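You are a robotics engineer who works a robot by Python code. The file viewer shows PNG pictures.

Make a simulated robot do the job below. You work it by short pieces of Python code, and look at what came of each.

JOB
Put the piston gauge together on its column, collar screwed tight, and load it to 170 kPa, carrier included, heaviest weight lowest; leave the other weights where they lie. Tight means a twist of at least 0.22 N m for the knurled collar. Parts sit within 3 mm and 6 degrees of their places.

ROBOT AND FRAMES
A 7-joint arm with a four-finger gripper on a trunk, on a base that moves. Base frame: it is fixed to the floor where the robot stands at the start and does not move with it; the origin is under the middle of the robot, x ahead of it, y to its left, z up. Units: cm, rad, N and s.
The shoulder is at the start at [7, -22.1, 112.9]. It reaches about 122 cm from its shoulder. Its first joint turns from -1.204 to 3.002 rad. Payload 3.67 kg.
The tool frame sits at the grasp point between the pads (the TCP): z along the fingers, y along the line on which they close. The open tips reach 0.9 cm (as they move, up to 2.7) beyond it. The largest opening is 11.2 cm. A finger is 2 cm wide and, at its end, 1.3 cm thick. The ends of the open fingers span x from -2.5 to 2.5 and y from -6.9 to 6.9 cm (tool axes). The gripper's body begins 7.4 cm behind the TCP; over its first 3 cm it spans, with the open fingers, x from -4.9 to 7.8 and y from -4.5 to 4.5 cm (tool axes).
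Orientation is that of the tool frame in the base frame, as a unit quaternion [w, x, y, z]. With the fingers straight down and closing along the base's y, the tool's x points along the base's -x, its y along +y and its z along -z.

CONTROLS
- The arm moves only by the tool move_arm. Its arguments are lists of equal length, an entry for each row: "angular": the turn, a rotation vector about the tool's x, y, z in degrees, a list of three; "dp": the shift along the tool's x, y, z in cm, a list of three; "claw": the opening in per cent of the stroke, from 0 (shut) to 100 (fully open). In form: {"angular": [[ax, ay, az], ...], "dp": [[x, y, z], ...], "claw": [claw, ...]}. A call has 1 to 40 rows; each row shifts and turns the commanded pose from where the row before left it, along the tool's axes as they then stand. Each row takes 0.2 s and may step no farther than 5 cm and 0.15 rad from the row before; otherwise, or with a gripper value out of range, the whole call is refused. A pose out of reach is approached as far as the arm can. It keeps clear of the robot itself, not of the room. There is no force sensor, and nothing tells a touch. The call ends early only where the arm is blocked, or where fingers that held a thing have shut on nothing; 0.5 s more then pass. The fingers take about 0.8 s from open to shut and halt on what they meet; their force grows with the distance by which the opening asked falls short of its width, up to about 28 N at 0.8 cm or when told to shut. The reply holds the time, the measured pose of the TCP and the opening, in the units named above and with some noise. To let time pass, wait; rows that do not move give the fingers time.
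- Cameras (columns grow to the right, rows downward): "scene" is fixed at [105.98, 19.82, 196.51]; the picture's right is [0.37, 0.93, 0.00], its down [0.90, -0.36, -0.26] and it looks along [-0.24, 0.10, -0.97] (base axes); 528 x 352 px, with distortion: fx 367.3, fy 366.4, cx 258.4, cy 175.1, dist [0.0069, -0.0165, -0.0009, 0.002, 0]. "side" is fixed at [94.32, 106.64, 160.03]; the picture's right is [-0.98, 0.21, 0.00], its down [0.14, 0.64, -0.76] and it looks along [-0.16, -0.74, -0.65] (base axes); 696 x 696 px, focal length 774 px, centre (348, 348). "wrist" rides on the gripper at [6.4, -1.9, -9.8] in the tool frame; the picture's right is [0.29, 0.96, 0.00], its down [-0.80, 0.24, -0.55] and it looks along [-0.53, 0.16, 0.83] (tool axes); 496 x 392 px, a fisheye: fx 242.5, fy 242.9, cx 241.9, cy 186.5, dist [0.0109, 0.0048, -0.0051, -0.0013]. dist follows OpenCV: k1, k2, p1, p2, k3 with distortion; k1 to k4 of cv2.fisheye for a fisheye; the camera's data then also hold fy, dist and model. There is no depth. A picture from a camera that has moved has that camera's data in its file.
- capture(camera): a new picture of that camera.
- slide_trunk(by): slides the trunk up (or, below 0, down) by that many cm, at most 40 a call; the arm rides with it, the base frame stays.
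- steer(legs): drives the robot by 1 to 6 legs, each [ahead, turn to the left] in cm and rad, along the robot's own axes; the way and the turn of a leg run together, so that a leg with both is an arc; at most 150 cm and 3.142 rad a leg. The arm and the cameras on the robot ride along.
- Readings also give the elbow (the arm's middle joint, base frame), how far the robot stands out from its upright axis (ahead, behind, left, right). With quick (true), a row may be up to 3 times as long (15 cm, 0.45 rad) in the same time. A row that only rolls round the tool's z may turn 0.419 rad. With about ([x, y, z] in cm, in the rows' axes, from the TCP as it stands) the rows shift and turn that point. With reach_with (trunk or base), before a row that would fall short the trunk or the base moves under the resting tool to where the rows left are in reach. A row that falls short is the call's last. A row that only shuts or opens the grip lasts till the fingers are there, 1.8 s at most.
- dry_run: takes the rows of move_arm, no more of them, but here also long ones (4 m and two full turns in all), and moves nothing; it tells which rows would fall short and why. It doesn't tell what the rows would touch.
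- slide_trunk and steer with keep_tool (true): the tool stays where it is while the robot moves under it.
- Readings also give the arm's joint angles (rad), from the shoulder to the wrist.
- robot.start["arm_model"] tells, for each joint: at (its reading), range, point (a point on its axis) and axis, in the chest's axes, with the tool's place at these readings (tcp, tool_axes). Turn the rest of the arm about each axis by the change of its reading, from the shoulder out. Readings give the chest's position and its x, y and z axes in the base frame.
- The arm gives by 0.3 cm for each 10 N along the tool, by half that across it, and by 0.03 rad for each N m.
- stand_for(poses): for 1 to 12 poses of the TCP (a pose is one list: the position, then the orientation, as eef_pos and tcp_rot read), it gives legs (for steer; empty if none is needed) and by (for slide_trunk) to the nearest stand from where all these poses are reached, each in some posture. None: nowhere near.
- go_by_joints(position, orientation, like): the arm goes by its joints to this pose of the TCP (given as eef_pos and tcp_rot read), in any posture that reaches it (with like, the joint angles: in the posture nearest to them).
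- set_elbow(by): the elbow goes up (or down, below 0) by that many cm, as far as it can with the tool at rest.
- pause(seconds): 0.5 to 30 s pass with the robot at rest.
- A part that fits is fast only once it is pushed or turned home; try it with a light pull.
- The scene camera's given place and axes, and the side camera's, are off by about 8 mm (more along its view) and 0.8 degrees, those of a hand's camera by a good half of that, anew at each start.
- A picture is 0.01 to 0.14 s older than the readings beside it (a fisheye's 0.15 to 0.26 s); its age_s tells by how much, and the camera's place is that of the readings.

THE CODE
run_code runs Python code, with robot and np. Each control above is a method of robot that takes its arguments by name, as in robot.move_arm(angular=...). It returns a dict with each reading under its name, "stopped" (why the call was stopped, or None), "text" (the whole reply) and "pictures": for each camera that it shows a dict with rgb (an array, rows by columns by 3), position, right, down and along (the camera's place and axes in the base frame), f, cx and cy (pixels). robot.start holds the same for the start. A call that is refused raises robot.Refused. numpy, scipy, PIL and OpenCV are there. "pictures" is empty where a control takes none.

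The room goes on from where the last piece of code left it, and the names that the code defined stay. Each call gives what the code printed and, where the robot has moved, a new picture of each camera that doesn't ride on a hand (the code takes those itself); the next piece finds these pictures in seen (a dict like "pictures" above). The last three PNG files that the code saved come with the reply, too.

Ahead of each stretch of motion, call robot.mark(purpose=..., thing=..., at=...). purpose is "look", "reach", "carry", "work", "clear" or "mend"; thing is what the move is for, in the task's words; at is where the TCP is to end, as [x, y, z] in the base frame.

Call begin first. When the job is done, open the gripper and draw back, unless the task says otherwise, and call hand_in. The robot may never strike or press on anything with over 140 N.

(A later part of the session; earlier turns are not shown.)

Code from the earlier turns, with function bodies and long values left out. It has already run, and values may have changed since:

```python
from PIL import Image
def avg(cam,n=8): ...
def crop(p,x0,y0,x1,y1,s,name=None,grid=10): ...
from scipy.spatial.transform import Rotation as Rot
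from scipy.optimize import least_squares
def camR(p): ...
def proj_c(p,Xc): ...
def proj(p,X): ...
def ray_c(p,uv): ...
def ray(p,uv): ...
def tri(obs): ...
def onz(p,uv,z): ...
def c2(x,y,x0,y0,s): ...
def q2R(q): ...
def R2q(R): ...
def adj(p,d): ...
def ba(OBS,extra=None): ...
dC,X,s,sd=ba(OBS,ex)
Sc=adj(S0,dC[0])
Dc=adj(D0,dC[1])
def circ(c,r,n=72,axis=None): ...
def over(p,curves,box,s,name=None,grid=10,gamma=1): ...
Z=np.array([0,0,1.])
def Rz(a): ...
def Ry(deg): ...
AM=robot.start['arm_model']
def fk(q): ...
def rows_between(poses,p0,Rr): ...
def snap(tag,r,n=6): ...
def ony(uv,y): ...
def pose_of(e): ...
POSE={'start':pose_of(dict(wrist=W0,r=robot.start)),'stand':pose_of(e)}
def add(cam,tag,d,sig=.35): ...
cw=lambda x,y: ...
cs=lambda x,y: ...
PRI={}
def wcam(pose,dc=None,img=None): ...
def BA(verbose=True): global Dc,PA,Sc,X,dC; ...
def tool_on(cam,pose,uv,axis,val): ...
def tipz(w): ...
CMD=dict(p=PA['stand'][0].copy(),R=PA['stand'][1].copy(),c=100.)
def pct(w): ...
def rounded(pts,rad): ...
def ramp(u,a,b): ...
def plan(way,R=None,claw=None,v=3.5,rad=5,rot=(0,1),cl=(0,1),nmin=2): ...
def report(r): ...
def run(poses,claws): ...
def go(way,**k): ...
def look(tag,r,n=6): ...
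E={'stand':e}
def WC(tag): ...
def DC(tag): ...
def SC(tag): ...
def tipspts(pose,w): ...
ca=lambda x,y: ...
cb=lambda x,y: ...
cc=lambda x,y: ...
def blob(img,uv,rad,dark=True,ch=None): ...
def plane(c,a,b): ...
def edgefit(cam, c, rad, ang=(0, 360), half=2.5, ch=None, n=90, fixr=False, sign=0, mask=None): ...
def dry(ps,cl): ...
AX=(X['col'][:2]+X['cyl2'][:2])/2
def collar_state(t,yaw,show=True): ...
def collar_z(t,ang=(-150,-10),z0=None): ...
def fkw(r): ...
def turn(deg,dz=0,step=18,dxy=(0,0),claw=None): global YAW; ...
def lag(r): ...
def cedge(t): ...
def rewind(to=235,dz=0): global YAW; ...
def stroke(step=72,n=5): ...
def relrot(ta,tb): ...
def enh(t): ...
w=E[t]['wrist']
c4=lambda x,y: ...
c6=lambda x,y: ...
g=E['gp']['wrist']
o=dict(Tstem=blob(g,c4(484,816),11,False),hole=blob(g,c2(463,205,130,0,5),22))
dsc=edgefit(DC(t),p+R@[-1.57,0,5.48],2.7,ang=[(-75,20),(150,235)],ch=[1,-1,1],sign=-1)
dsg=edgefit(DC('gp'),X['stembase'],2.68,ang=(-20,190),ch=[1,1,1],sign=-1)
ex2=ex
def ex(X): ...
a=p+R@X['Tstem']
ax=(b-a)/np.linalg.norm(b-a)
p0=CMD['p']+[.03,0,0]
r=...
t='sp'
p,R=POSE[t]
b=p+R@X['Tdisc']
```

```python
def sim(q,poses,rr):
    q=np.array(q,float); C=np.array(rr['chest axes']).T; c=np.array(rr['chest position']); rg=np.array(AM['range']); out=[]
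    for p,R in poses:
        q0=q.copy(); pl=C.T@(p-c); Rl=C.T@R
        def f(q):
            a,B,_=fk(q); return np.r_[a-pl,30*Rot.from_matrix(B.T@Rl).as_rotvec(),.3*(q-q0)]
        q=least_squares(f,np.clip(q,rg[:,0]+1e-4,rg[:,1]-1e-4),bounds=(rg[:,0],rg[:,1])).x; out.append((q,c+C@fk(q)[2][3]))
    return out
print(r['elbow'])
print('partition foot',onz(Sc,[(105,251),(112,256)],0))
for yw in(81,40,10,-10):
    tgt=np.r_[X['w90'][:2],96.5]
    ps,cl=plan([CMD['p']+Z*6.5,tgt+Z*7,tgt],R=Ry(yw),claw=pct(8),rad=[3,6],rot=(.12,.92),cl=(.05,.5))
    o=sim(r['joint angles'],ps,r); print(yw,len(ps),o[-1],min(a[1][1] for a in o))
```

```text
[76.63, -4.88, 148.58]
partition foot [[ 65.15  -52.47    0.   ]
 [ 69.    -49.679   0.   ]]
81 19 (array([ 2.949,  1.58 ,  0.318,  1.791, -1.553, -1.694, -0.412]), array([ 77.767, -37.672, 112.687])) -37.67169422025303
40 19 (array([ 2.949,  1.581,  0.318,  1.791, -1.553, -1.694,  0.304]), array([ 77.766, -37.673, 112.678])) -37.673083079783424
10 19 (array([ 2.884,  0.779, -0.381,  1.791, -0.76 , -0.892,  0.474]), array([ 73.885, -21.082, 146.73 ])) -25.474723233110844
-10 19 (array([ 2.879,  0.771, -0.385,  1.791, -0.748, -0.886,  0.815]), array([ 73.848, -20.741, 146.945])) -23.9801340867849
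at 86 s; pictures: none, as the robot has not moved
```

```python
sav=dict(CMD)
CMD.update(E['rcyl']['cmd']); tg=E['hcollar']['cmd']['p']
ps,cl=plan([CMD['p']+Z*5.5,tg+Z*7,tg],R=Ry(155),claw=pct(7.0),rad=[4,6],rot=(.17,.92),cl=(0,.5))
print(sim(E['rcyl']['r']['joint angles'],ps,r)[-1],E['hcollar']['r']['joint angles'],E['hcollar']['r']['elbow'])
CMD.update(E['gp']['cmd']); tg=E['hp2']['cmd']['p']
ps,cl=plan([np.r_[CMD['p'][:2],118],tg+Z*1.5,tg],rad=[10,1.5],v=3)
print(sim(E['gp']['r']['joint angles'],ps,r)[-1],E['hp2']['r']['joint angles'],E['hp2']['r']['elbow'])
ps=[(E['c2']['cmd']['p'],Ry(245-10*i)) for i in range(1,18)]
print(sim(E['c2']['r']['joint angles'],ps,r)[-1],E['c4']['r']['joint angles'],E['c4']['r']['elbow'])
CMD.update(sav)
tgt=np.r_[X['w90'][:2],96.5]
for yw,rot in((10,(.1,.6)),(-10,(.1,.7)),(-30,(.1,.8)),(-50,(.1,.9)),(-99,(.1,.95))):
    ps,cl=plan([CMD['p']+Z*6,tgt+Z*7,tgt],R=Ry(yw+.01),claw=pct(8),rad=[2,6],rot=rot,cl=(.05,.5))
    o=sim(r['joint angles'],ps,r); print(yw,len(ps),o[-1],min(a[1][1] for a in o),max(a[0][0] for a in o))
```

```text
(array([ 2.891,  0.794,  0.073,  2.369, -1.132, -0.897, -1.147]), array([ 73.565, -20.551, 147.33 ])) [2.889, 0.826, 0.093, 2.37, -1.147, -0.93, -1.134] [74.19, -21.67, 146.27]
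(array([ 2.632,  0.6  ,  0.602,  1.801, -0.793, -1.282,  0.025]), array([ 75.219,  -5.864, 149.742])) [2.632, 0.599, 0.599, 1.805, -0.791, -1.276, 0.026] [75.08, -5.78, 149.9]
(array([ 2.64 ,  0.226,  0.183,  1.867, -0.387, -0.84 , -0.205]), array([ 65.917,   8.348, 155.584])) [2.641, 0.246, 0.199, 1.868, -0.417, -0.85, -0.18] [66.22, 7.43, 155.37]
10 20 (array([ 2.899,  0.805, -0.366,  1.791, -0.799, -0.913,  0.502]), array([ 74.016, -22.231, 145.965])) -22.899588929096094 2.9670599999999996
-10 21 (array([ 2.898,  0.805, -0.367,  1.791, -0.798, -0.913,  0.85 ]), array([ 74.014, -22.21 , 145.979])) -22.48727741224442 2.9670599999999996
-30 22 (array([ 2.898,  0.805, -0.366,  1.791, -0.799, -0.913,  1.2  ]), array([ 74.016, -22.225, 145.968])) -22.49534584558144 2.9670599999999996
-50 23 (array([ 2.866,  0.748, -0.398,  1.791, -0.711, -0.868,  1.486]), array([ 73.736, -19.68 , 147.58 ])) -20.422264821914617 2.9601119768434145
-99 28 (array([ 2.754,  0.565, -0.508,  1.791, -0.372, -0.754,  2.083]), array([ 72.906, -10.553, 151.305])) -15.491925967208495 2.919013645706602
at 86 s; pictures: none, as the robot has not moved
```

```python
for yw,rot in((10,(.1,.6)),(-9,(.1,.65)),(-20,(.1,.7)),(-35,(.1,.8)),(-50,(.1,.85))):
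    ps,cl=plan([CMD['p']+Z*4.8,tgt+Z*3.5,tgt],R=Ry(yw+.01),claw=pct(8),rad=[2.5,3.5],rot=rot,cl=(.0,.5))
    o=sim(r['joint angles'],ps,r); print(yw,len(ps),o[-1],min(a[1][1] for a in o),max(a[0][0] for a in o))
    print(np.array([p for p,_ in ps[:6]]).tolist() if yw==10 else '')
    sav=dict(CMD); CMD.update(p=tgt-Z*3,R=Ry(yw))
    for y2 in (81,yw,-99):
        tg=np.r_[AX,115]; ps2,_=plan([CMD['p']+Z*10,tg+Z*3,tg],R=Ry(y2),rad=[8,3],rot=(.15,.95))
        o2=sim(o[-1][0],ps2,r); print('   back',y2,o2[-1],min(a[1][1] for a in o2),max(a[0][0] for a in o2))
    CMD.update(sav)
```

```text
10 20 (array([ 2.936,  0.874, -0.33 ,  1.791, -0.894, -0.972,  0.566]), array([ 74.36 , -25.041, 143.805])) -25.100294213752093 2.9670599999999996
[[84.00172552393776, 40.13078028162505, 110.24299011270551], [84.00367388355103, 40.12734832573316, 112.08190919664732], [84.94394090520487, 38.471106365591226, 113.79826286579315], [86.39006619659445, 35.923815721483436, 112.89879093589451], [87.83269203540334, 33.38268922018638, 111.97389701862943], [89.27531787421222, 30.841562718889314, 111.04900310136435]]
   back 81 (array([ 2.675,  0.467,  0.452,  1.785, -0.653, -1.167, -0.085]), array([ 71.228,  -1.83 , 153.363])) -25.045451005705438 2.9670599999999996
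   back 10 (array([ 2.749,  0.277,  0.246,  1.785, -0.4  , -1.057,  0.945]), array([ 63.996,   3.108, 157.812])) -25.045451005705438 2.9670599999999996
   back -99 (array([ 2.775, -0.115, -0.11 ,  1.785,  0.173, -1.008,  2.356]), array([ 50.191,  16.126, 159.717])) -25.045451005705438 2.9670599999999996
-9 23 (array([ 2.934,  0.871, -0.332,  1.791, -0.889, -0.969,  0.894]), array([ 74.342, -24.901, 143.923])) -24.9707583875987 2.9670599999999996

   back 81 (array([ 2.651,  0.507,  0.503,  1.785, -0.704, -1.197, -0.044]), array([ 72.775,  -2.713, 152.092])) -24.977711374634737 2.9670599999999996
   back -9 (array([ 2.749,  0.277,  0.246,  1.785, -0.4  , -1.057,  1.277]), array([ 63.997,   3.109, 157.812])) -24.977711374634737 2.9670599999999996
   back -99 (array([ 2.781, -0.041, -0.044,  1.785,  0.064, -0.999,  2.45 ]), array([ 52.614,  13.465, 160.078])) -24.977711374634737 2.9670599999999996
-20 23 (array([ 2.918,  0.842, -0.347,  1.791, -0.85 , -0.944,  1.06 ]), array([ 74.197, -23.742, 144.857])) -23.826096781027225 2.9532505409064784

   back 81 (array([ 2.638,  0.527,  0.53 ,  1.785, -0.73 , -1.213, -0.024]), array([ 73.569,  -3.14 , 151.391])) -23.837130099477932 2.9670599999999996
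   back -20 (array([ 2.749,  0.277,  0.247,  1.785, -0.4  , -1.057,  1.469]), array([ 63.999,   3.109, 157.811])) -23.837130099477932 2.9670599999999996
   back -99 (array([ 2.782,  0.001, -0.006,  1.785,  0.001, -0.997,  2.504]), array([ 54.054,  11.97 , 160.135])) -23.837130099477932 2.9670599999999996
-35 23 (array([ 2.891,  0.791, -0.374,  1.791, -0.778, -0.902,  1.272]), array([ 73.946, -21.613, 146.383])) -21.71639815516478 2.928167799510069

   back 81 (array([ 2.62 ,  0.552,  0.565,  1.785, -0.761, -1.235,  0.   ]), array([ 74.544,  -3.638, 150.484])) -21.732768250986553 2.9670599999999996
   back -35 (array([ 2.754,  0.254,  0.224,  1.785, -0.368, -1.047,  1.703]), array([ 63.139,   3.781, 158.186])) -21.732768250986553 2.955915360220482
   back -99 (array([ 2.782,  0.017,  0.008,  1.785, -0.022, -0.997,  2.524]), array([ 54.594,  11.424, 160.128])) -21.732768250986553 2.947721415332803
-50 24 (array([ 2.859,  0.736, -0.405,  1.791, -0.692, -0.859,  1.473]), array([ 73.679, -19.146, 147.882])) -19.268074505968755 2.905811379673957

   back 81 (array([ 2.614,  0.56 ,  0.577,  1.785, -0.771, -1.242,  0.009]), array([ 74.869,  -3.798, 150.17 ])) -19.645889263258123 2.954211463011961
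   back -50 (array([ 2.765,  0.202,  0.175,  1.785, -0.293, -1.029,  1.902]), array([ 61.203,   5.357, 158.913])) -19.280865108913293 2.9304864222539737
   back -99 (array([ 2.782,  0.016,  0.007,  1.785, -0.022, -0.997,  2.524]), array([ 54.577,  11.441, 160.128])) -19.280865108913293 2.923739974848143
at 86 s; pictures: none, as the robot has not moved
```

```python
robot.mark(purpose='clear',thing='piston with carrier',at=(CMD['p']+Z*4).tolist())
r=run([(CMD['p'].copy(),CMD['R'])],[pct(4.0)])
e=look('rp',r,6)
OFF=np.array([-.04,-.1,.12]); YAW=-35
tgt=np.r_[X['w90'][:2],96.8]
robot.mark(purpose='reach',thing='90 kPa weight',at=[*tgt[:2],93.0])
ps,cl=plan([CMD['p']+Z*5.6,tgt-OFF+Z*3.3,tgt-OFF],R=Ry(YAW),claw=pct(8),rad=[2.5,3.3],rot=(.11,.8),cl=(.0,.5))
o=sim(r['joint angles'],ps,r); print(len(ps),o[-1],min(a[1][1] for a in o),max(a[0][0] for a in o))
assert min(a[1][1] for a in o)>-25
r=run(ps,cl); print(r['elbow'])
e=look('h90',r)
cur=[circ(X['w90'],2.9),circ(X['w90'],.68),np.array([X[k] for k in X if k[0]!='T'])]
over(WC('h90'),cur,(80,30,400,290),4,'a.png',20)
over(DC('h90'),[circ(np.r_[AX,104.52],2.7),circ(np.r_[AX,110.62],.4,24)],(275,280,355,410),8,'b.png',gamma=.7)
over(WC('rp'),[circ(np.r_[AX,104.52],2.7),circ(np.r_[AX,110.62],.4,24),np.array([X[k] for k in X if k[0]!='T'])],(100,0,400,290),4,'c.png',20);
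```

```text
t 86.2 stopped None pos [83.94, 40.01, 109.74] off [-0.062 -0.121  0.11 ] rot off [ 0.004 -0.002 -0.003] width 3.99 q [2.581, 0.599, 0.56, 1.866, -0.845, -1.166, 0.061] chest [18.0, 7.45, 112.75]
rp pose [ 83.932  40.085 109.703] minus cmd [-0.069 -0.046  0.073]
23 (array([ 2.89 ,  0.79 , -0.372,  1.789, -0.776, -0.905,  1.272]), array([ 73.909, -21.553, 146.439])) -21.642057073689582 2.926190536375383
t 91.4 stopped None pos [106.25, 0.61, 96.93] off [-0.299  0.025  0.25 ] rot off [ 0.005  0.003 -0.003] width 7.86 q [2.841, 0.693, -0.426, 1.796, -0.618, -0.833, 1.162] chest [17.98, 7.45, 112.8]
[73.25, -17.33, 149.17]
h90 pose [106.322   0.648  96.915] minus cmd [-0.227  0.063  0.235]
at 91 s; pictures: scene, side, a.png, b.png, c.png
```

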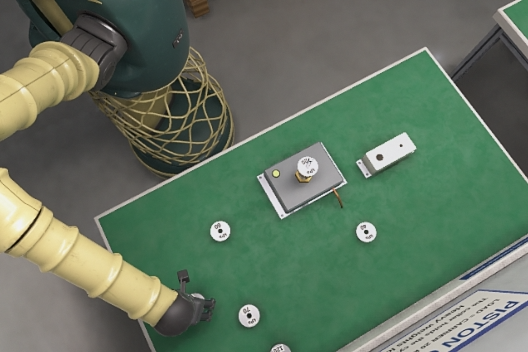

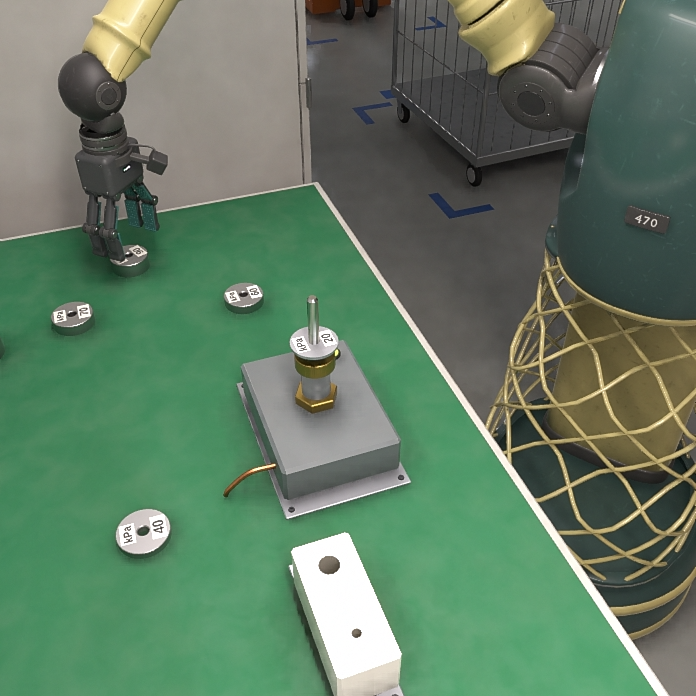

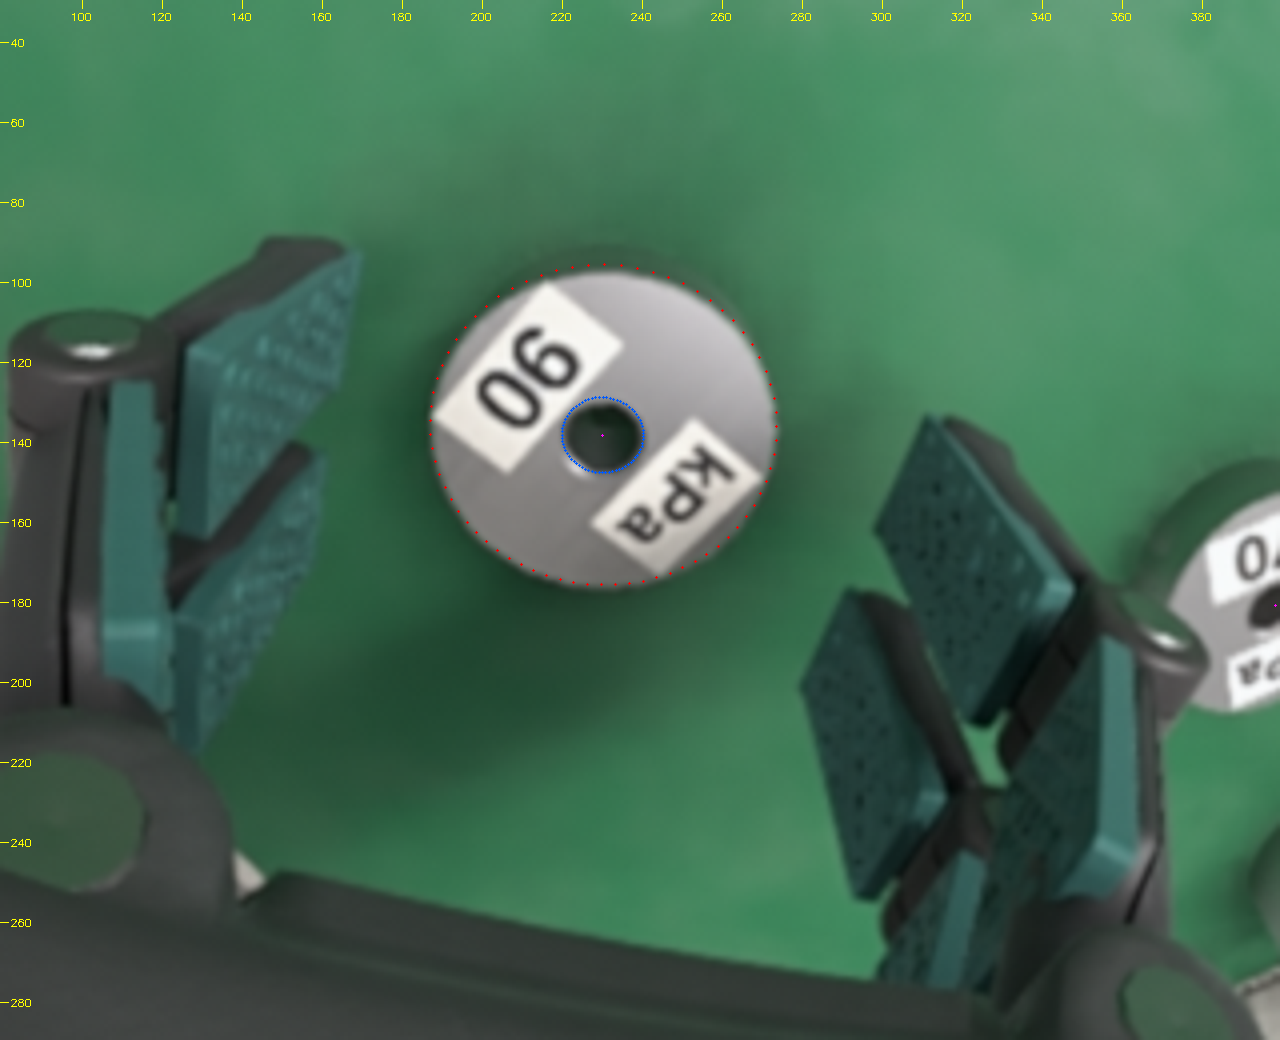

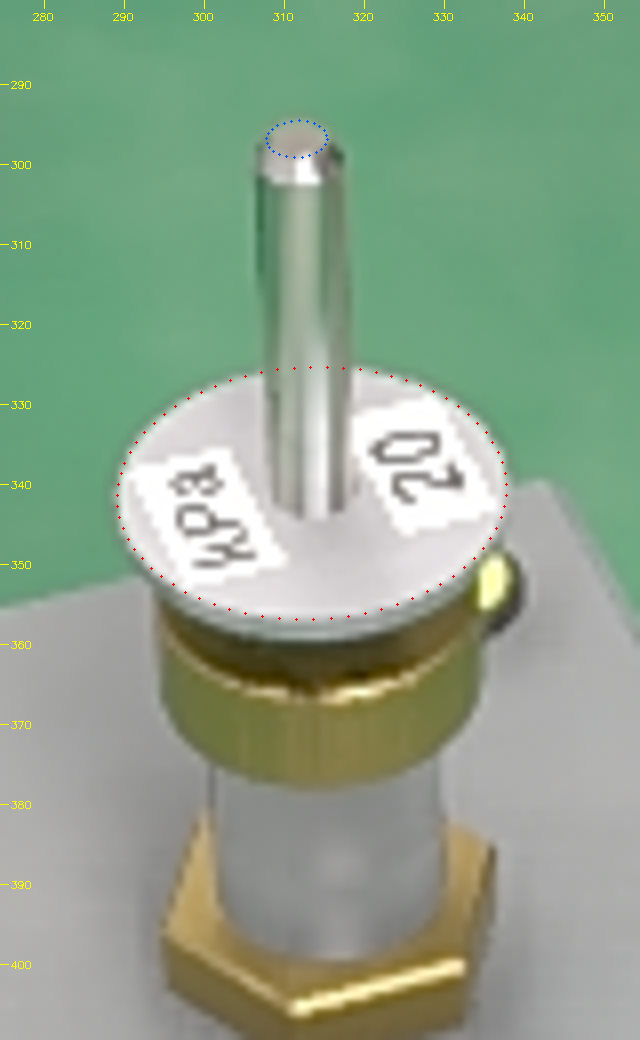

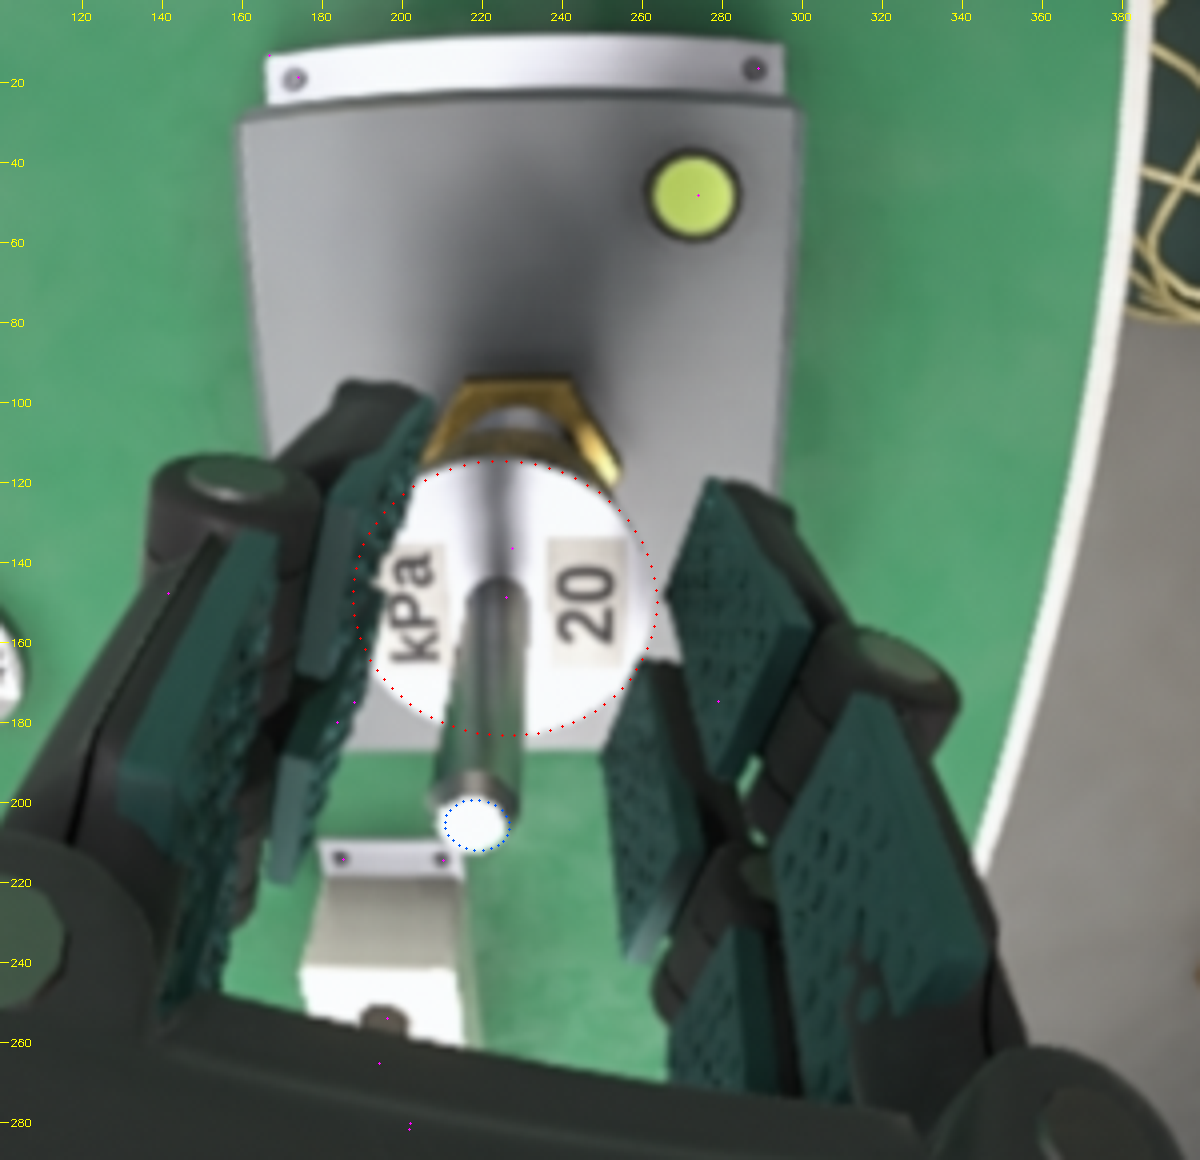

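```python
def wfit(t,c,half=4): return edgefit(WC(t),c,2.88,ch=[1,-1,1],sign=-1,half=half)
c_=wfit('h90',X['w90']);print(c_)
add('wrist','h90',dict(w90=proj(WC('h90'),c_[0])[0]),.35)
w=E['rp']['wrist'];c4=lambda x,y:c2(x,y,100,0,4)
add('wrist','rp',dict(lamp=blob(w,c4(693,195),12.5,False,[0,1,-1]),sD=blob(w,c4(755,69),5.5),sC=blob(w,c4(294,79),5.5),hB=blob(w,c4(340,858),4),hA=blob(w,c4(441,859),4),stem2=c4(474,826)),.35)
add('side',None,dict(stem2=c2(298,138,275,280,8)),.35); X['stem2']=np.r_[AX,110.62]
BA(False); print(X['w90'],X['stem2'],PA['h90'][0])
def grab(name,key,ztcp,tag):
    global r
    OFF=.7*(PA['h'+tag][0]-CMD['p'])+.3*np.array([-.06,-.08,.14])
    tgt=np.r_[X[key][:2],ztcp]
    robot.mark(purpose='reach',thing=name,at=tgt.tolist())
    r=go([tgt-OFF],claw=pct(7.0),v=1.8)
    e=look('a'+tag,r,3)
    c_=wfit('a'+tag,X[key],6); dd=c_[0]-POSE['a'+tag][0]; print(c_,dd)
    if np.hypot(*dd[:2])<.35 and c_[2]<.06 and not r['stopped']:
        r=run([(CMD['p'].copy(),CMD['R'])],[pct(4.5)])
        e=look('g'+tag,r,6)
    t=e['tag']; p,R=POSE[t]; c_=wfit(t,X[key]); print(c_,R.T@(c_[0]-p))
    over(WC(t),[circ(X[key],2.88)],(100,30,400,290),4,'a.png',20)
grab('90 kPa weight','w90',92.95,'90')
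```

```text
(array([106.598,   0.456,  92.203]), np.float64(2.88), np.float64(0.014))
[106.568   0.469  92.216] [ 84.226  41.58  110.63 ] [106.308   0.655  96.909]
t 92.8 stopped None pos [106.5, 0.39, 92.85] off [-0.255 -0.054  0.102] rot off [ 0.004 -0.001 -0.003] width 7.08 q [2.782, 0.719, -0.422, 1.799, -0.641, -0.768, 1.175] chest [17.94, 7.36, 112.81]
a90 pose [106.509   0.412  92.865] minus cmd [-0.246 -0.032  0.117]
(array([106.533,   0.562,  92.216]), np.float64(2.918), np.float64(0.014)) [ 0.025  0.15  -0.649]
t 93.3 stopped None pos [106.49, 0.37, 92.81] off [-0.265 -0.074  0.062] rot off [ 0.004 -0.001 -0.003] width 5.65 q [2.782, 0.719, -0.422, 1.798, -0.639, -0.77, 1.173] chest [17.95, 7.33, 112.81]
g90 pose [106.542   0.406  92.831] minus cmd [-0.213 -0.038  0.083]
(array([106.421,   0.497,  92.216]), np.float64(2.866), np.float64(0.014)) [0.15  0.003 0.615]
at 93 s; pictures: scene, side, a.png
```

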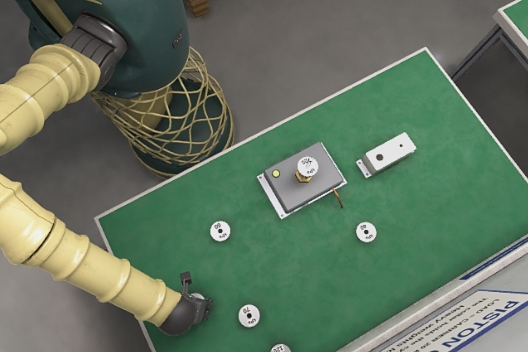

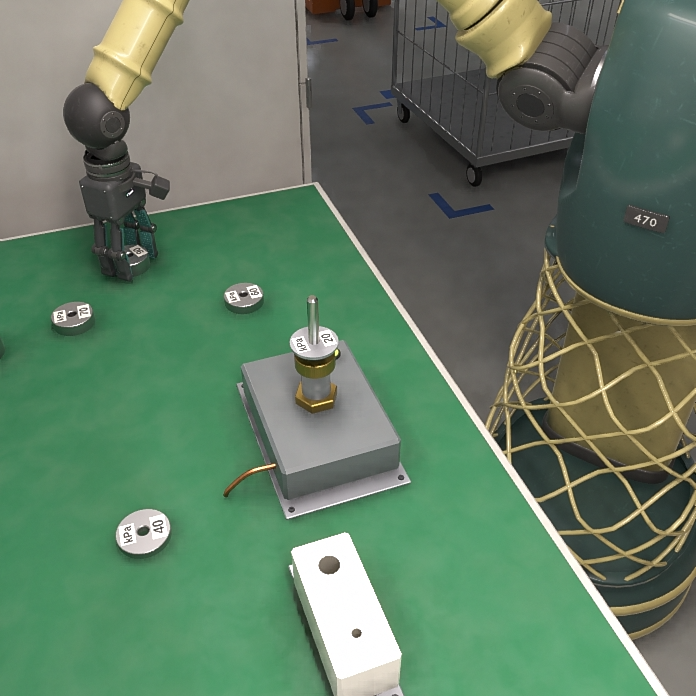

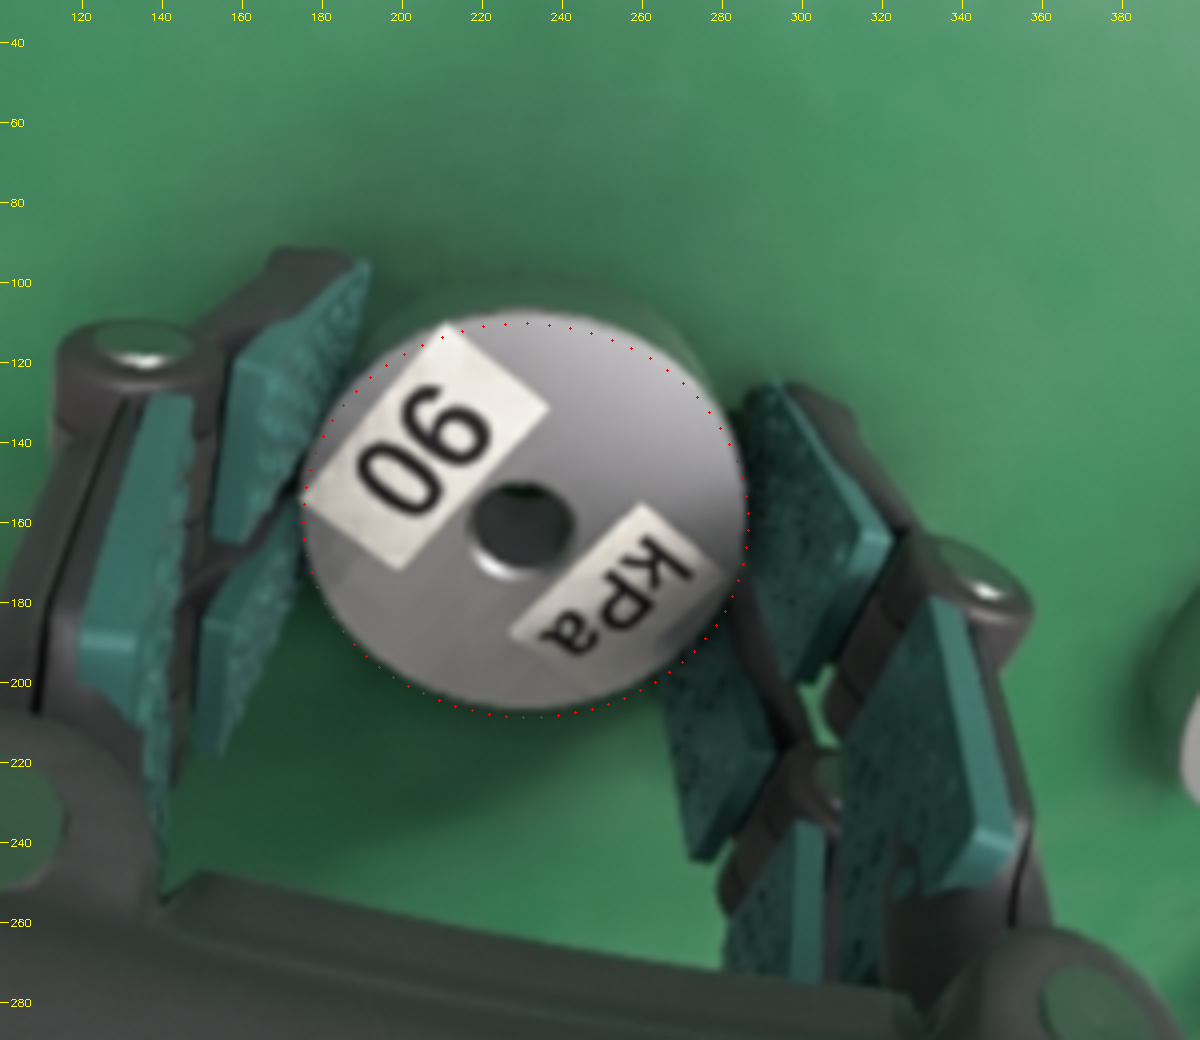

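```python
OFF=np.array([-.04,-.08,.08]); YAW=-80
tgt=np.r_[X['stem2'][:2],114.7]-Ry(YAW)@[.12,0,0]
robot.mark(purpose='carry',thing='90 kPa weight',at=[*tgt[:2],107.4])
ps,cl=plan([CMD['p']+Z*9,tgt-OFF+Z*3,tgt-OFF],R=Ry(YAW),rad=[7,3],rot=(.1,.9),v=3.3)
o=sim(r['joint angles'],ps,r); print(len(ps),o[-1],min(a[1][1] for a in o),max(a[0][0] for a in o))
assert min(a[1][1] for a in o)>-25
assert all(p[2]>114.3 for p,_ in ps if np.hypot(*(p[:2]-AX))<6.5)
r=run(ps,cl)
e=look('s90',r,8)
cur=[circ(X['stem2'],.4,24),circ(np.r_[AX,104.52],2.7),np.array([X[k] for k in X if k[0]!='T'])]
over(WC('s90'),cur,(0,0,496,300),3,'a.png',20)
p,R=POSE['s90']
over(DC('s90'),cur+[circ(p+R@[.15,0,.62],2.88),circ(p+R@[.15,0,2.82],2.88)],(255,190,375,380),6,'b.png',gamma=.7);
```

```text
21 (array([ 2.775, -0.008, -0.015,  1.785,  0.015, -0.99 ,  2.16 ]), array([ 53.887,  12.367, 160.049])) -17.251930963266652 2.877850683470077
t 97.9 stopped None pos [84.06, 41.37, 114.79] off [-0.226 -0.172  0.17 ] rot off [ 0.003 -0.003 -0.006] width 5.65 q [2.782, -0.01, -0.016, 1.794, 0.017, -0.984, 2.162] chest [17.93, 7.35, 112.8]
s90 pose [ 84.155  41.306 114.813] minus cmd [-0.131 -0.236  0.193]
at 98 s; pictures: scene, side, a.png, b.png
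```

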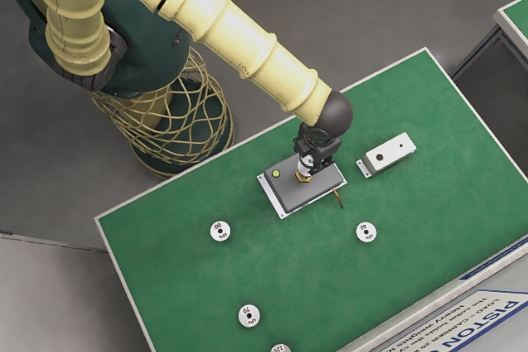

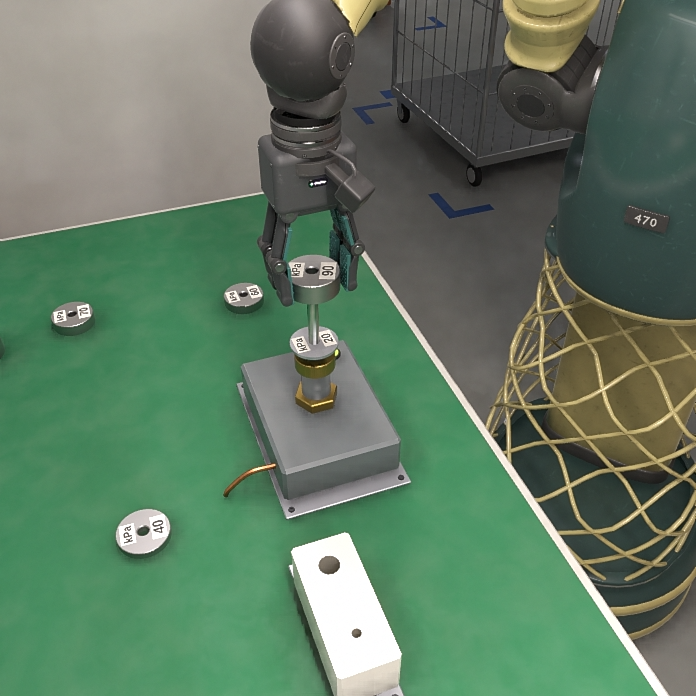

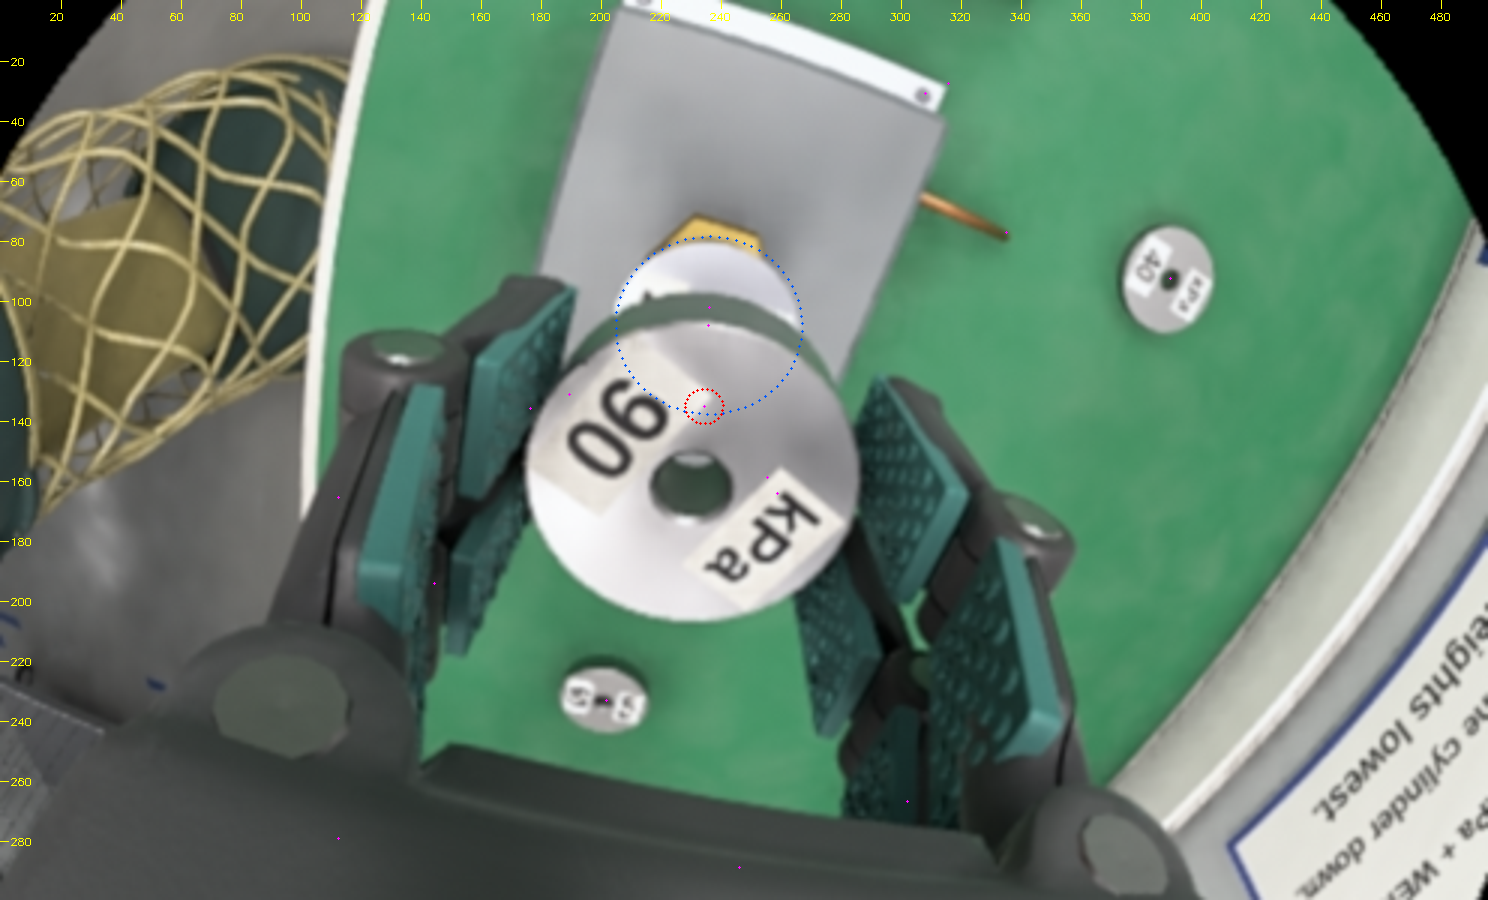

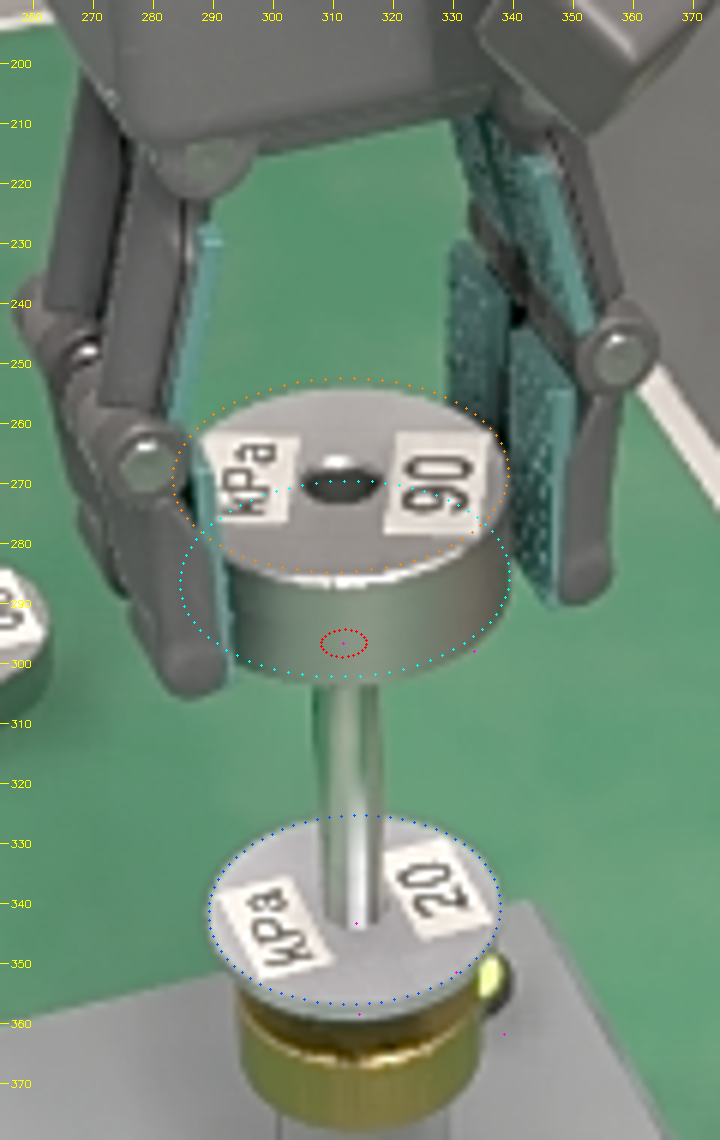

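```python
def align(t,key,zg,extra):
    p,R=POSE[t]; w=E[t]['wrist']
    c0=p+R@[.1,0,zg]
    cw=edgefit(WC(t),c0,2.88,ch=[1,-1,1],sign=-1,half=4); cd=edgefit(DC(t),c0,2.88,ch=[1,-1,1],sign=-1,ang=[(-150,-20),(50,140)],half=3); print(cw,cd)
    dk=edgefit(WC(t),np.r_[X['cyl2'][:2],104.52],2.7,ch=[0,0,1],sign=-1,ang=(35,150),fixr=True,half=3); print('disc',dk)
    o={key:proj(WC(t),cw[0])[0],'disc2':proj(WC(t),dk[0])[0]}
    for k,rad in extra.items(): o[k]=blob(w,proj(WC(t),X[k])[0],rad)
    add('wrist',t,o,.35); add('side',t,{key:proj(Dc,cd[0])[0]},.35); X[key]=np.array([.1,0,zg])
    BA(False); p,R=PA[t]; c=p+R@X[key]; print('pose',p,p-POSE[t][0],'in tool',X[key],'centre',c,'stem',X['stem2'],'disc',X['disc2'])
    print('radius check',edgefit(WC(t),c,2.88,ch=[1,-1,1],sign=-1))
    return c
dd=edgefit(DC('h90'),np.r_[AX,104.52],2.7,ang=[(-150,-10),(20,160)],ch=[1,-1,1],sign=-1); print(dd)
add('side',None,dict(disc2=proj(Dc,dd[0])[0]),.3); X['disc2']=np.r_[AX,104.52]
dr=edgefit(WC('rp'),np.r_[AX,104.52],2.7,ang=[(25,70),(100,300)],ch=[1,1,1],sign=-1); print(dr)
add('wrist','rp',dict(disc2=proj(WC('rp'),dr[0])[0]),.35)
add('side','s90',dict(TpivP2=c2(203,157,255,190,6)),.5); PRI['TpivP2']=(np.array([2.63,2.8,-7.725]),np.ones(3)*.03)
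ex3=ex
def ex(X):
    Y={k:v for k,v in X.items() if k!='TpivP2'}
    return np.r_[ex3(Y),(X['disc2'][:2]-X['cyl2'][:2])/.03]
c=align('s90','Tw90',.65,dict(sA=4.5,w40=5,w60=4))
```

```text
(array([ 84.247,  41.604, 104.52 ]), np.float64(2.714), np.float64(0.015))
(array([ 84.281,  41.572, 104.52 ]), np.float64(2.734), np.float64(0.02))
(array([ 84.138,  41.445, 114.163]), np.float64(2.876), np.float64(0.014)) (array([ 84.156,  41.754, 114.163]), np.float64(2.91), np.float64(0.025))
disc (array([ 84.199,  41.417, 104.52 ]), 2.7, np.float64(0.012))
pose [ 84.178  41.408 114.799] [ 0.022  0.102 -0.014] in tool [0.099 0.006 0.755] centre [ 84.169  41.509 114.044] stem [ 84.21   41.557 110.636] disc [ 84.24   41.553 104.513]
radius check (array([ 84.18 ,  41.504, 114.044]), np.float64(2.904), np.float64(0.012))
at 98 s; pictures: none, as the robot has not moved
```

```python
def lower(c,ztop_final,tag,key):
    global r
    d=np.r_[X['stem2'][:2]-c[:2],0]; p0=CMD['p']+d; z0=PA['s'+tag][0][2]-CMD['p'][2]
    r=go([p0-Z*.7,p0-Z*2.3],v=.6,rad=.3)
    e=look('i'+tag,r,3); p,R=POSE['i'+tag]; cw=edgefit(WC('i'+tag),p+R@X[key],2.9,ch=[1,-1,1],sign=-1,half=5); sh=R.T@(cw[0]-p)-X[key]; print('shift in hand',sh,cw[1:])
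    if p[2]-CMD['p'][2]<.38 and np.abs(sh).max()<.08 and not r['stopped']:
        rest=c[2]-2.3-ztop_final+(.12-z0)+.1
        ps,cl=plan([CMD['p']-Z*(rest-.5)],v=1.1); pe=ps[-1][0]
        r=run(ps+[(pe-Z*.28,CMD['R']),(pe-Z*.5,CMD['R'])],cl+cl[-1:]*2)
        e=look('d'+tag,r,5)
    t=e['tag']; p,R=POSE[t]; print('top',p+R@X[key])
    over(DC(t),[circ(np.r_[X['disc2'][:2],ztop_final],2.9),circ(X['disc2'],2.7)],(260,250,370,410),7,'b.png',gamma=.7)
    crop(E[t]['wrist'],120,60,360,260,4,'a.png',20)
lower(c,104.513+2.2,'90','Tw90')
```

```text
t 99.7 stopped None pos [84.14, 41.5, 112.41] off [-0.187 -0.09   0.09 ] rot off [ 0.    -0.003 -0.003] width 5.65 q [2.759, -0.016, -0.017, 1.812, 0.023, -0.944, 2.159] chest [17.95, 7.37, 112.79]
i90 pose [ 84.176  41.524 112.41 ] minus cmd [-0.151 -0.066  0.09 ]
shift in hand [-0.018  0.01   0.   ] (np.float64(2.906), np.float64(0.012))
t 101.7 stopped None pos [84.26, 41.53, 107.45] off [-0.067 -0.06   0.202] rot off [ 0.002 -0.004 -0.003] width 5.65 q [2.705, -0.012, -0.016, 1.852, 0.021, -0.85, 2.161] chest [17.95, 7.37, 112.76]
d90 pose [ 84.295  41.492 107.398] minus cmd [-0.032 -0.098  0.151]
top [ 84.288  41.591 106.643]
at 102 s; pictures: scene, side, b.png, a.png
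```

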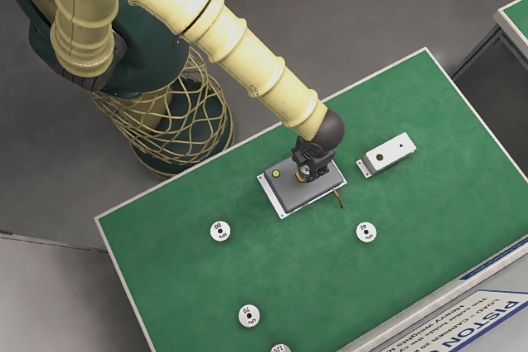

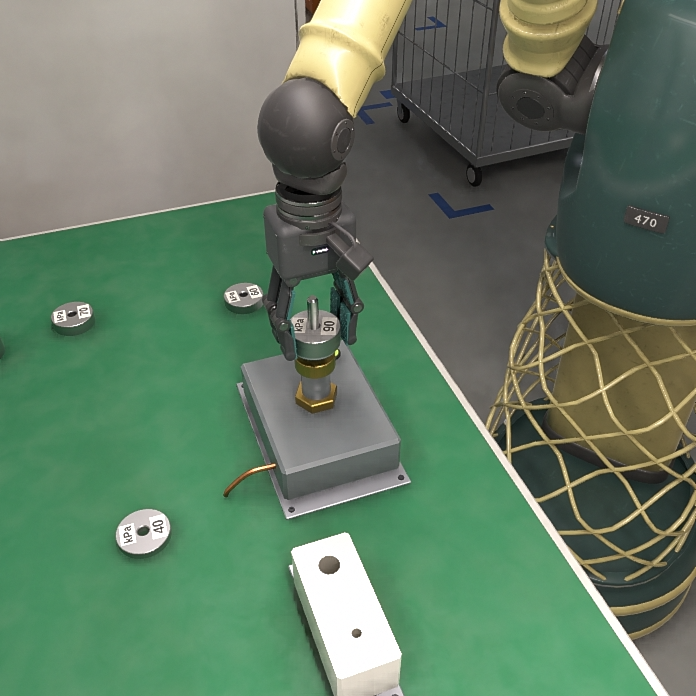

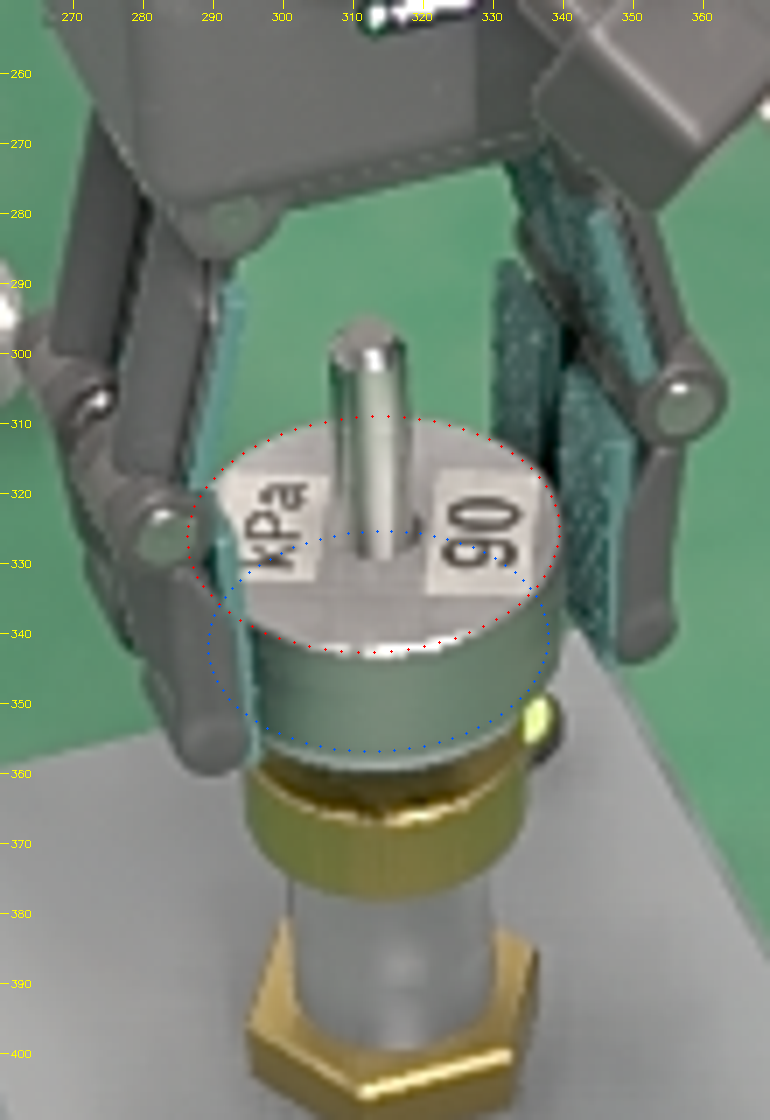

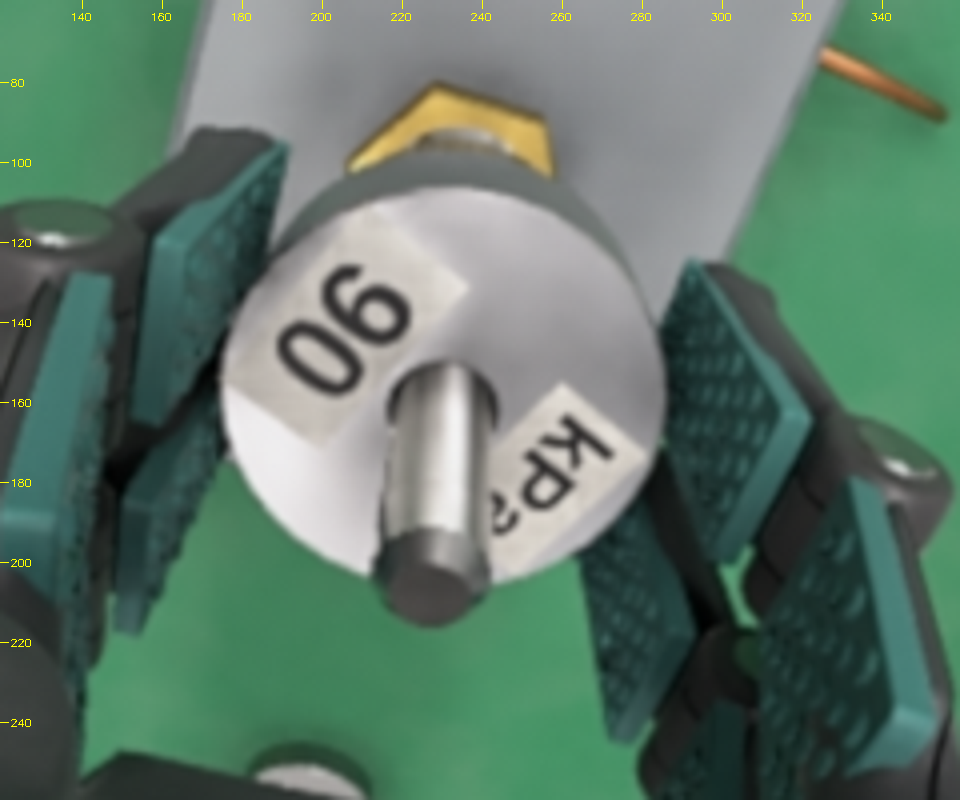

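```python
robot.mark(purpose='clear',thing='90 kPa weight',at=(CMD['p']+Z*4).tolist())
r=run([(CMD['p'].copy(),CMD['R'])],[pct(8.0)])
e=look('r90',r,4)
OFF=np.array([-.1,-.08,.14])
tgt=np.r_[X['w60'][:2],96.3]
robot.mark(purpose='reach',thing='60 kPa weight',at=[*tgt[:2],92.9])
ps,cl=plan([CMD['p']+Z*5.5,tgt-OFF+Z*7,tgt-OFF],rad=[3.5,6],v=3.2)
o=sim(r['joint angles'],ps,r); print(len(ps),o[-1],min(a[1][1] for a in o),max(a[0][0] for a in o))
assert min(a[1][1] for a in o)>-22
r=run(ps,cl); print(r['elbow'])
e=look('h60',r)
cur=[circ(X['w60'],2.9),circ(X['w60'],.68),np.array([X[k] for k in X if k[0]!='T'])]
over(WC('h60'),cur,(80,30,400,290),4,'a.png',20)
over(DC('h60'),[circ(np.r_[X['disc2'][:2],106.68],2.9),circ(X['stem2'],.4,24)],(275,280,355,410),8,'b.png',gamma=.7);
```

```text
t 102.5 stopped None pos [84.08, 41.44, 107.35] off [-0.247 -0.15   0.102] rot off [ 0.002 -0.004 -0.003] width 8.01 q [2.705, -0.012, -0.016, 1.854, 0.021, -0.848, 2.161] chest [17.92, 7.36, 112.76]
r90 pose [ 84.123  41.425 107.37 ] minus cmd [-0.204 -0.165  0.122]
15 (array([ 2.758,  0.291, -0.371,  2.136, -0.216, -0.551,  1.91 ]), array([ 65.26 ,   0.391, 157.328])) -0.7708437715185559 2.854900943744482
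t 106.0 stopped None pos [89.95, 13.53, 96.19] off [-0.246 -0.008  0.03 ] rot off [ 0.    -0.003 -0.006] width 8.01 q [2.761, 0.291, -0.37, 2.147, -0.223, -0.543, 1.922] chest [17.92, 7.38, 112.81]
[65.07, 0.3, 157.43]
h60 pose [90.03  13.534 96.156] minus cmd [-0.165 -0.004 -0.004]
at 106 s; pictures: scene, side, a.png, b.png
```

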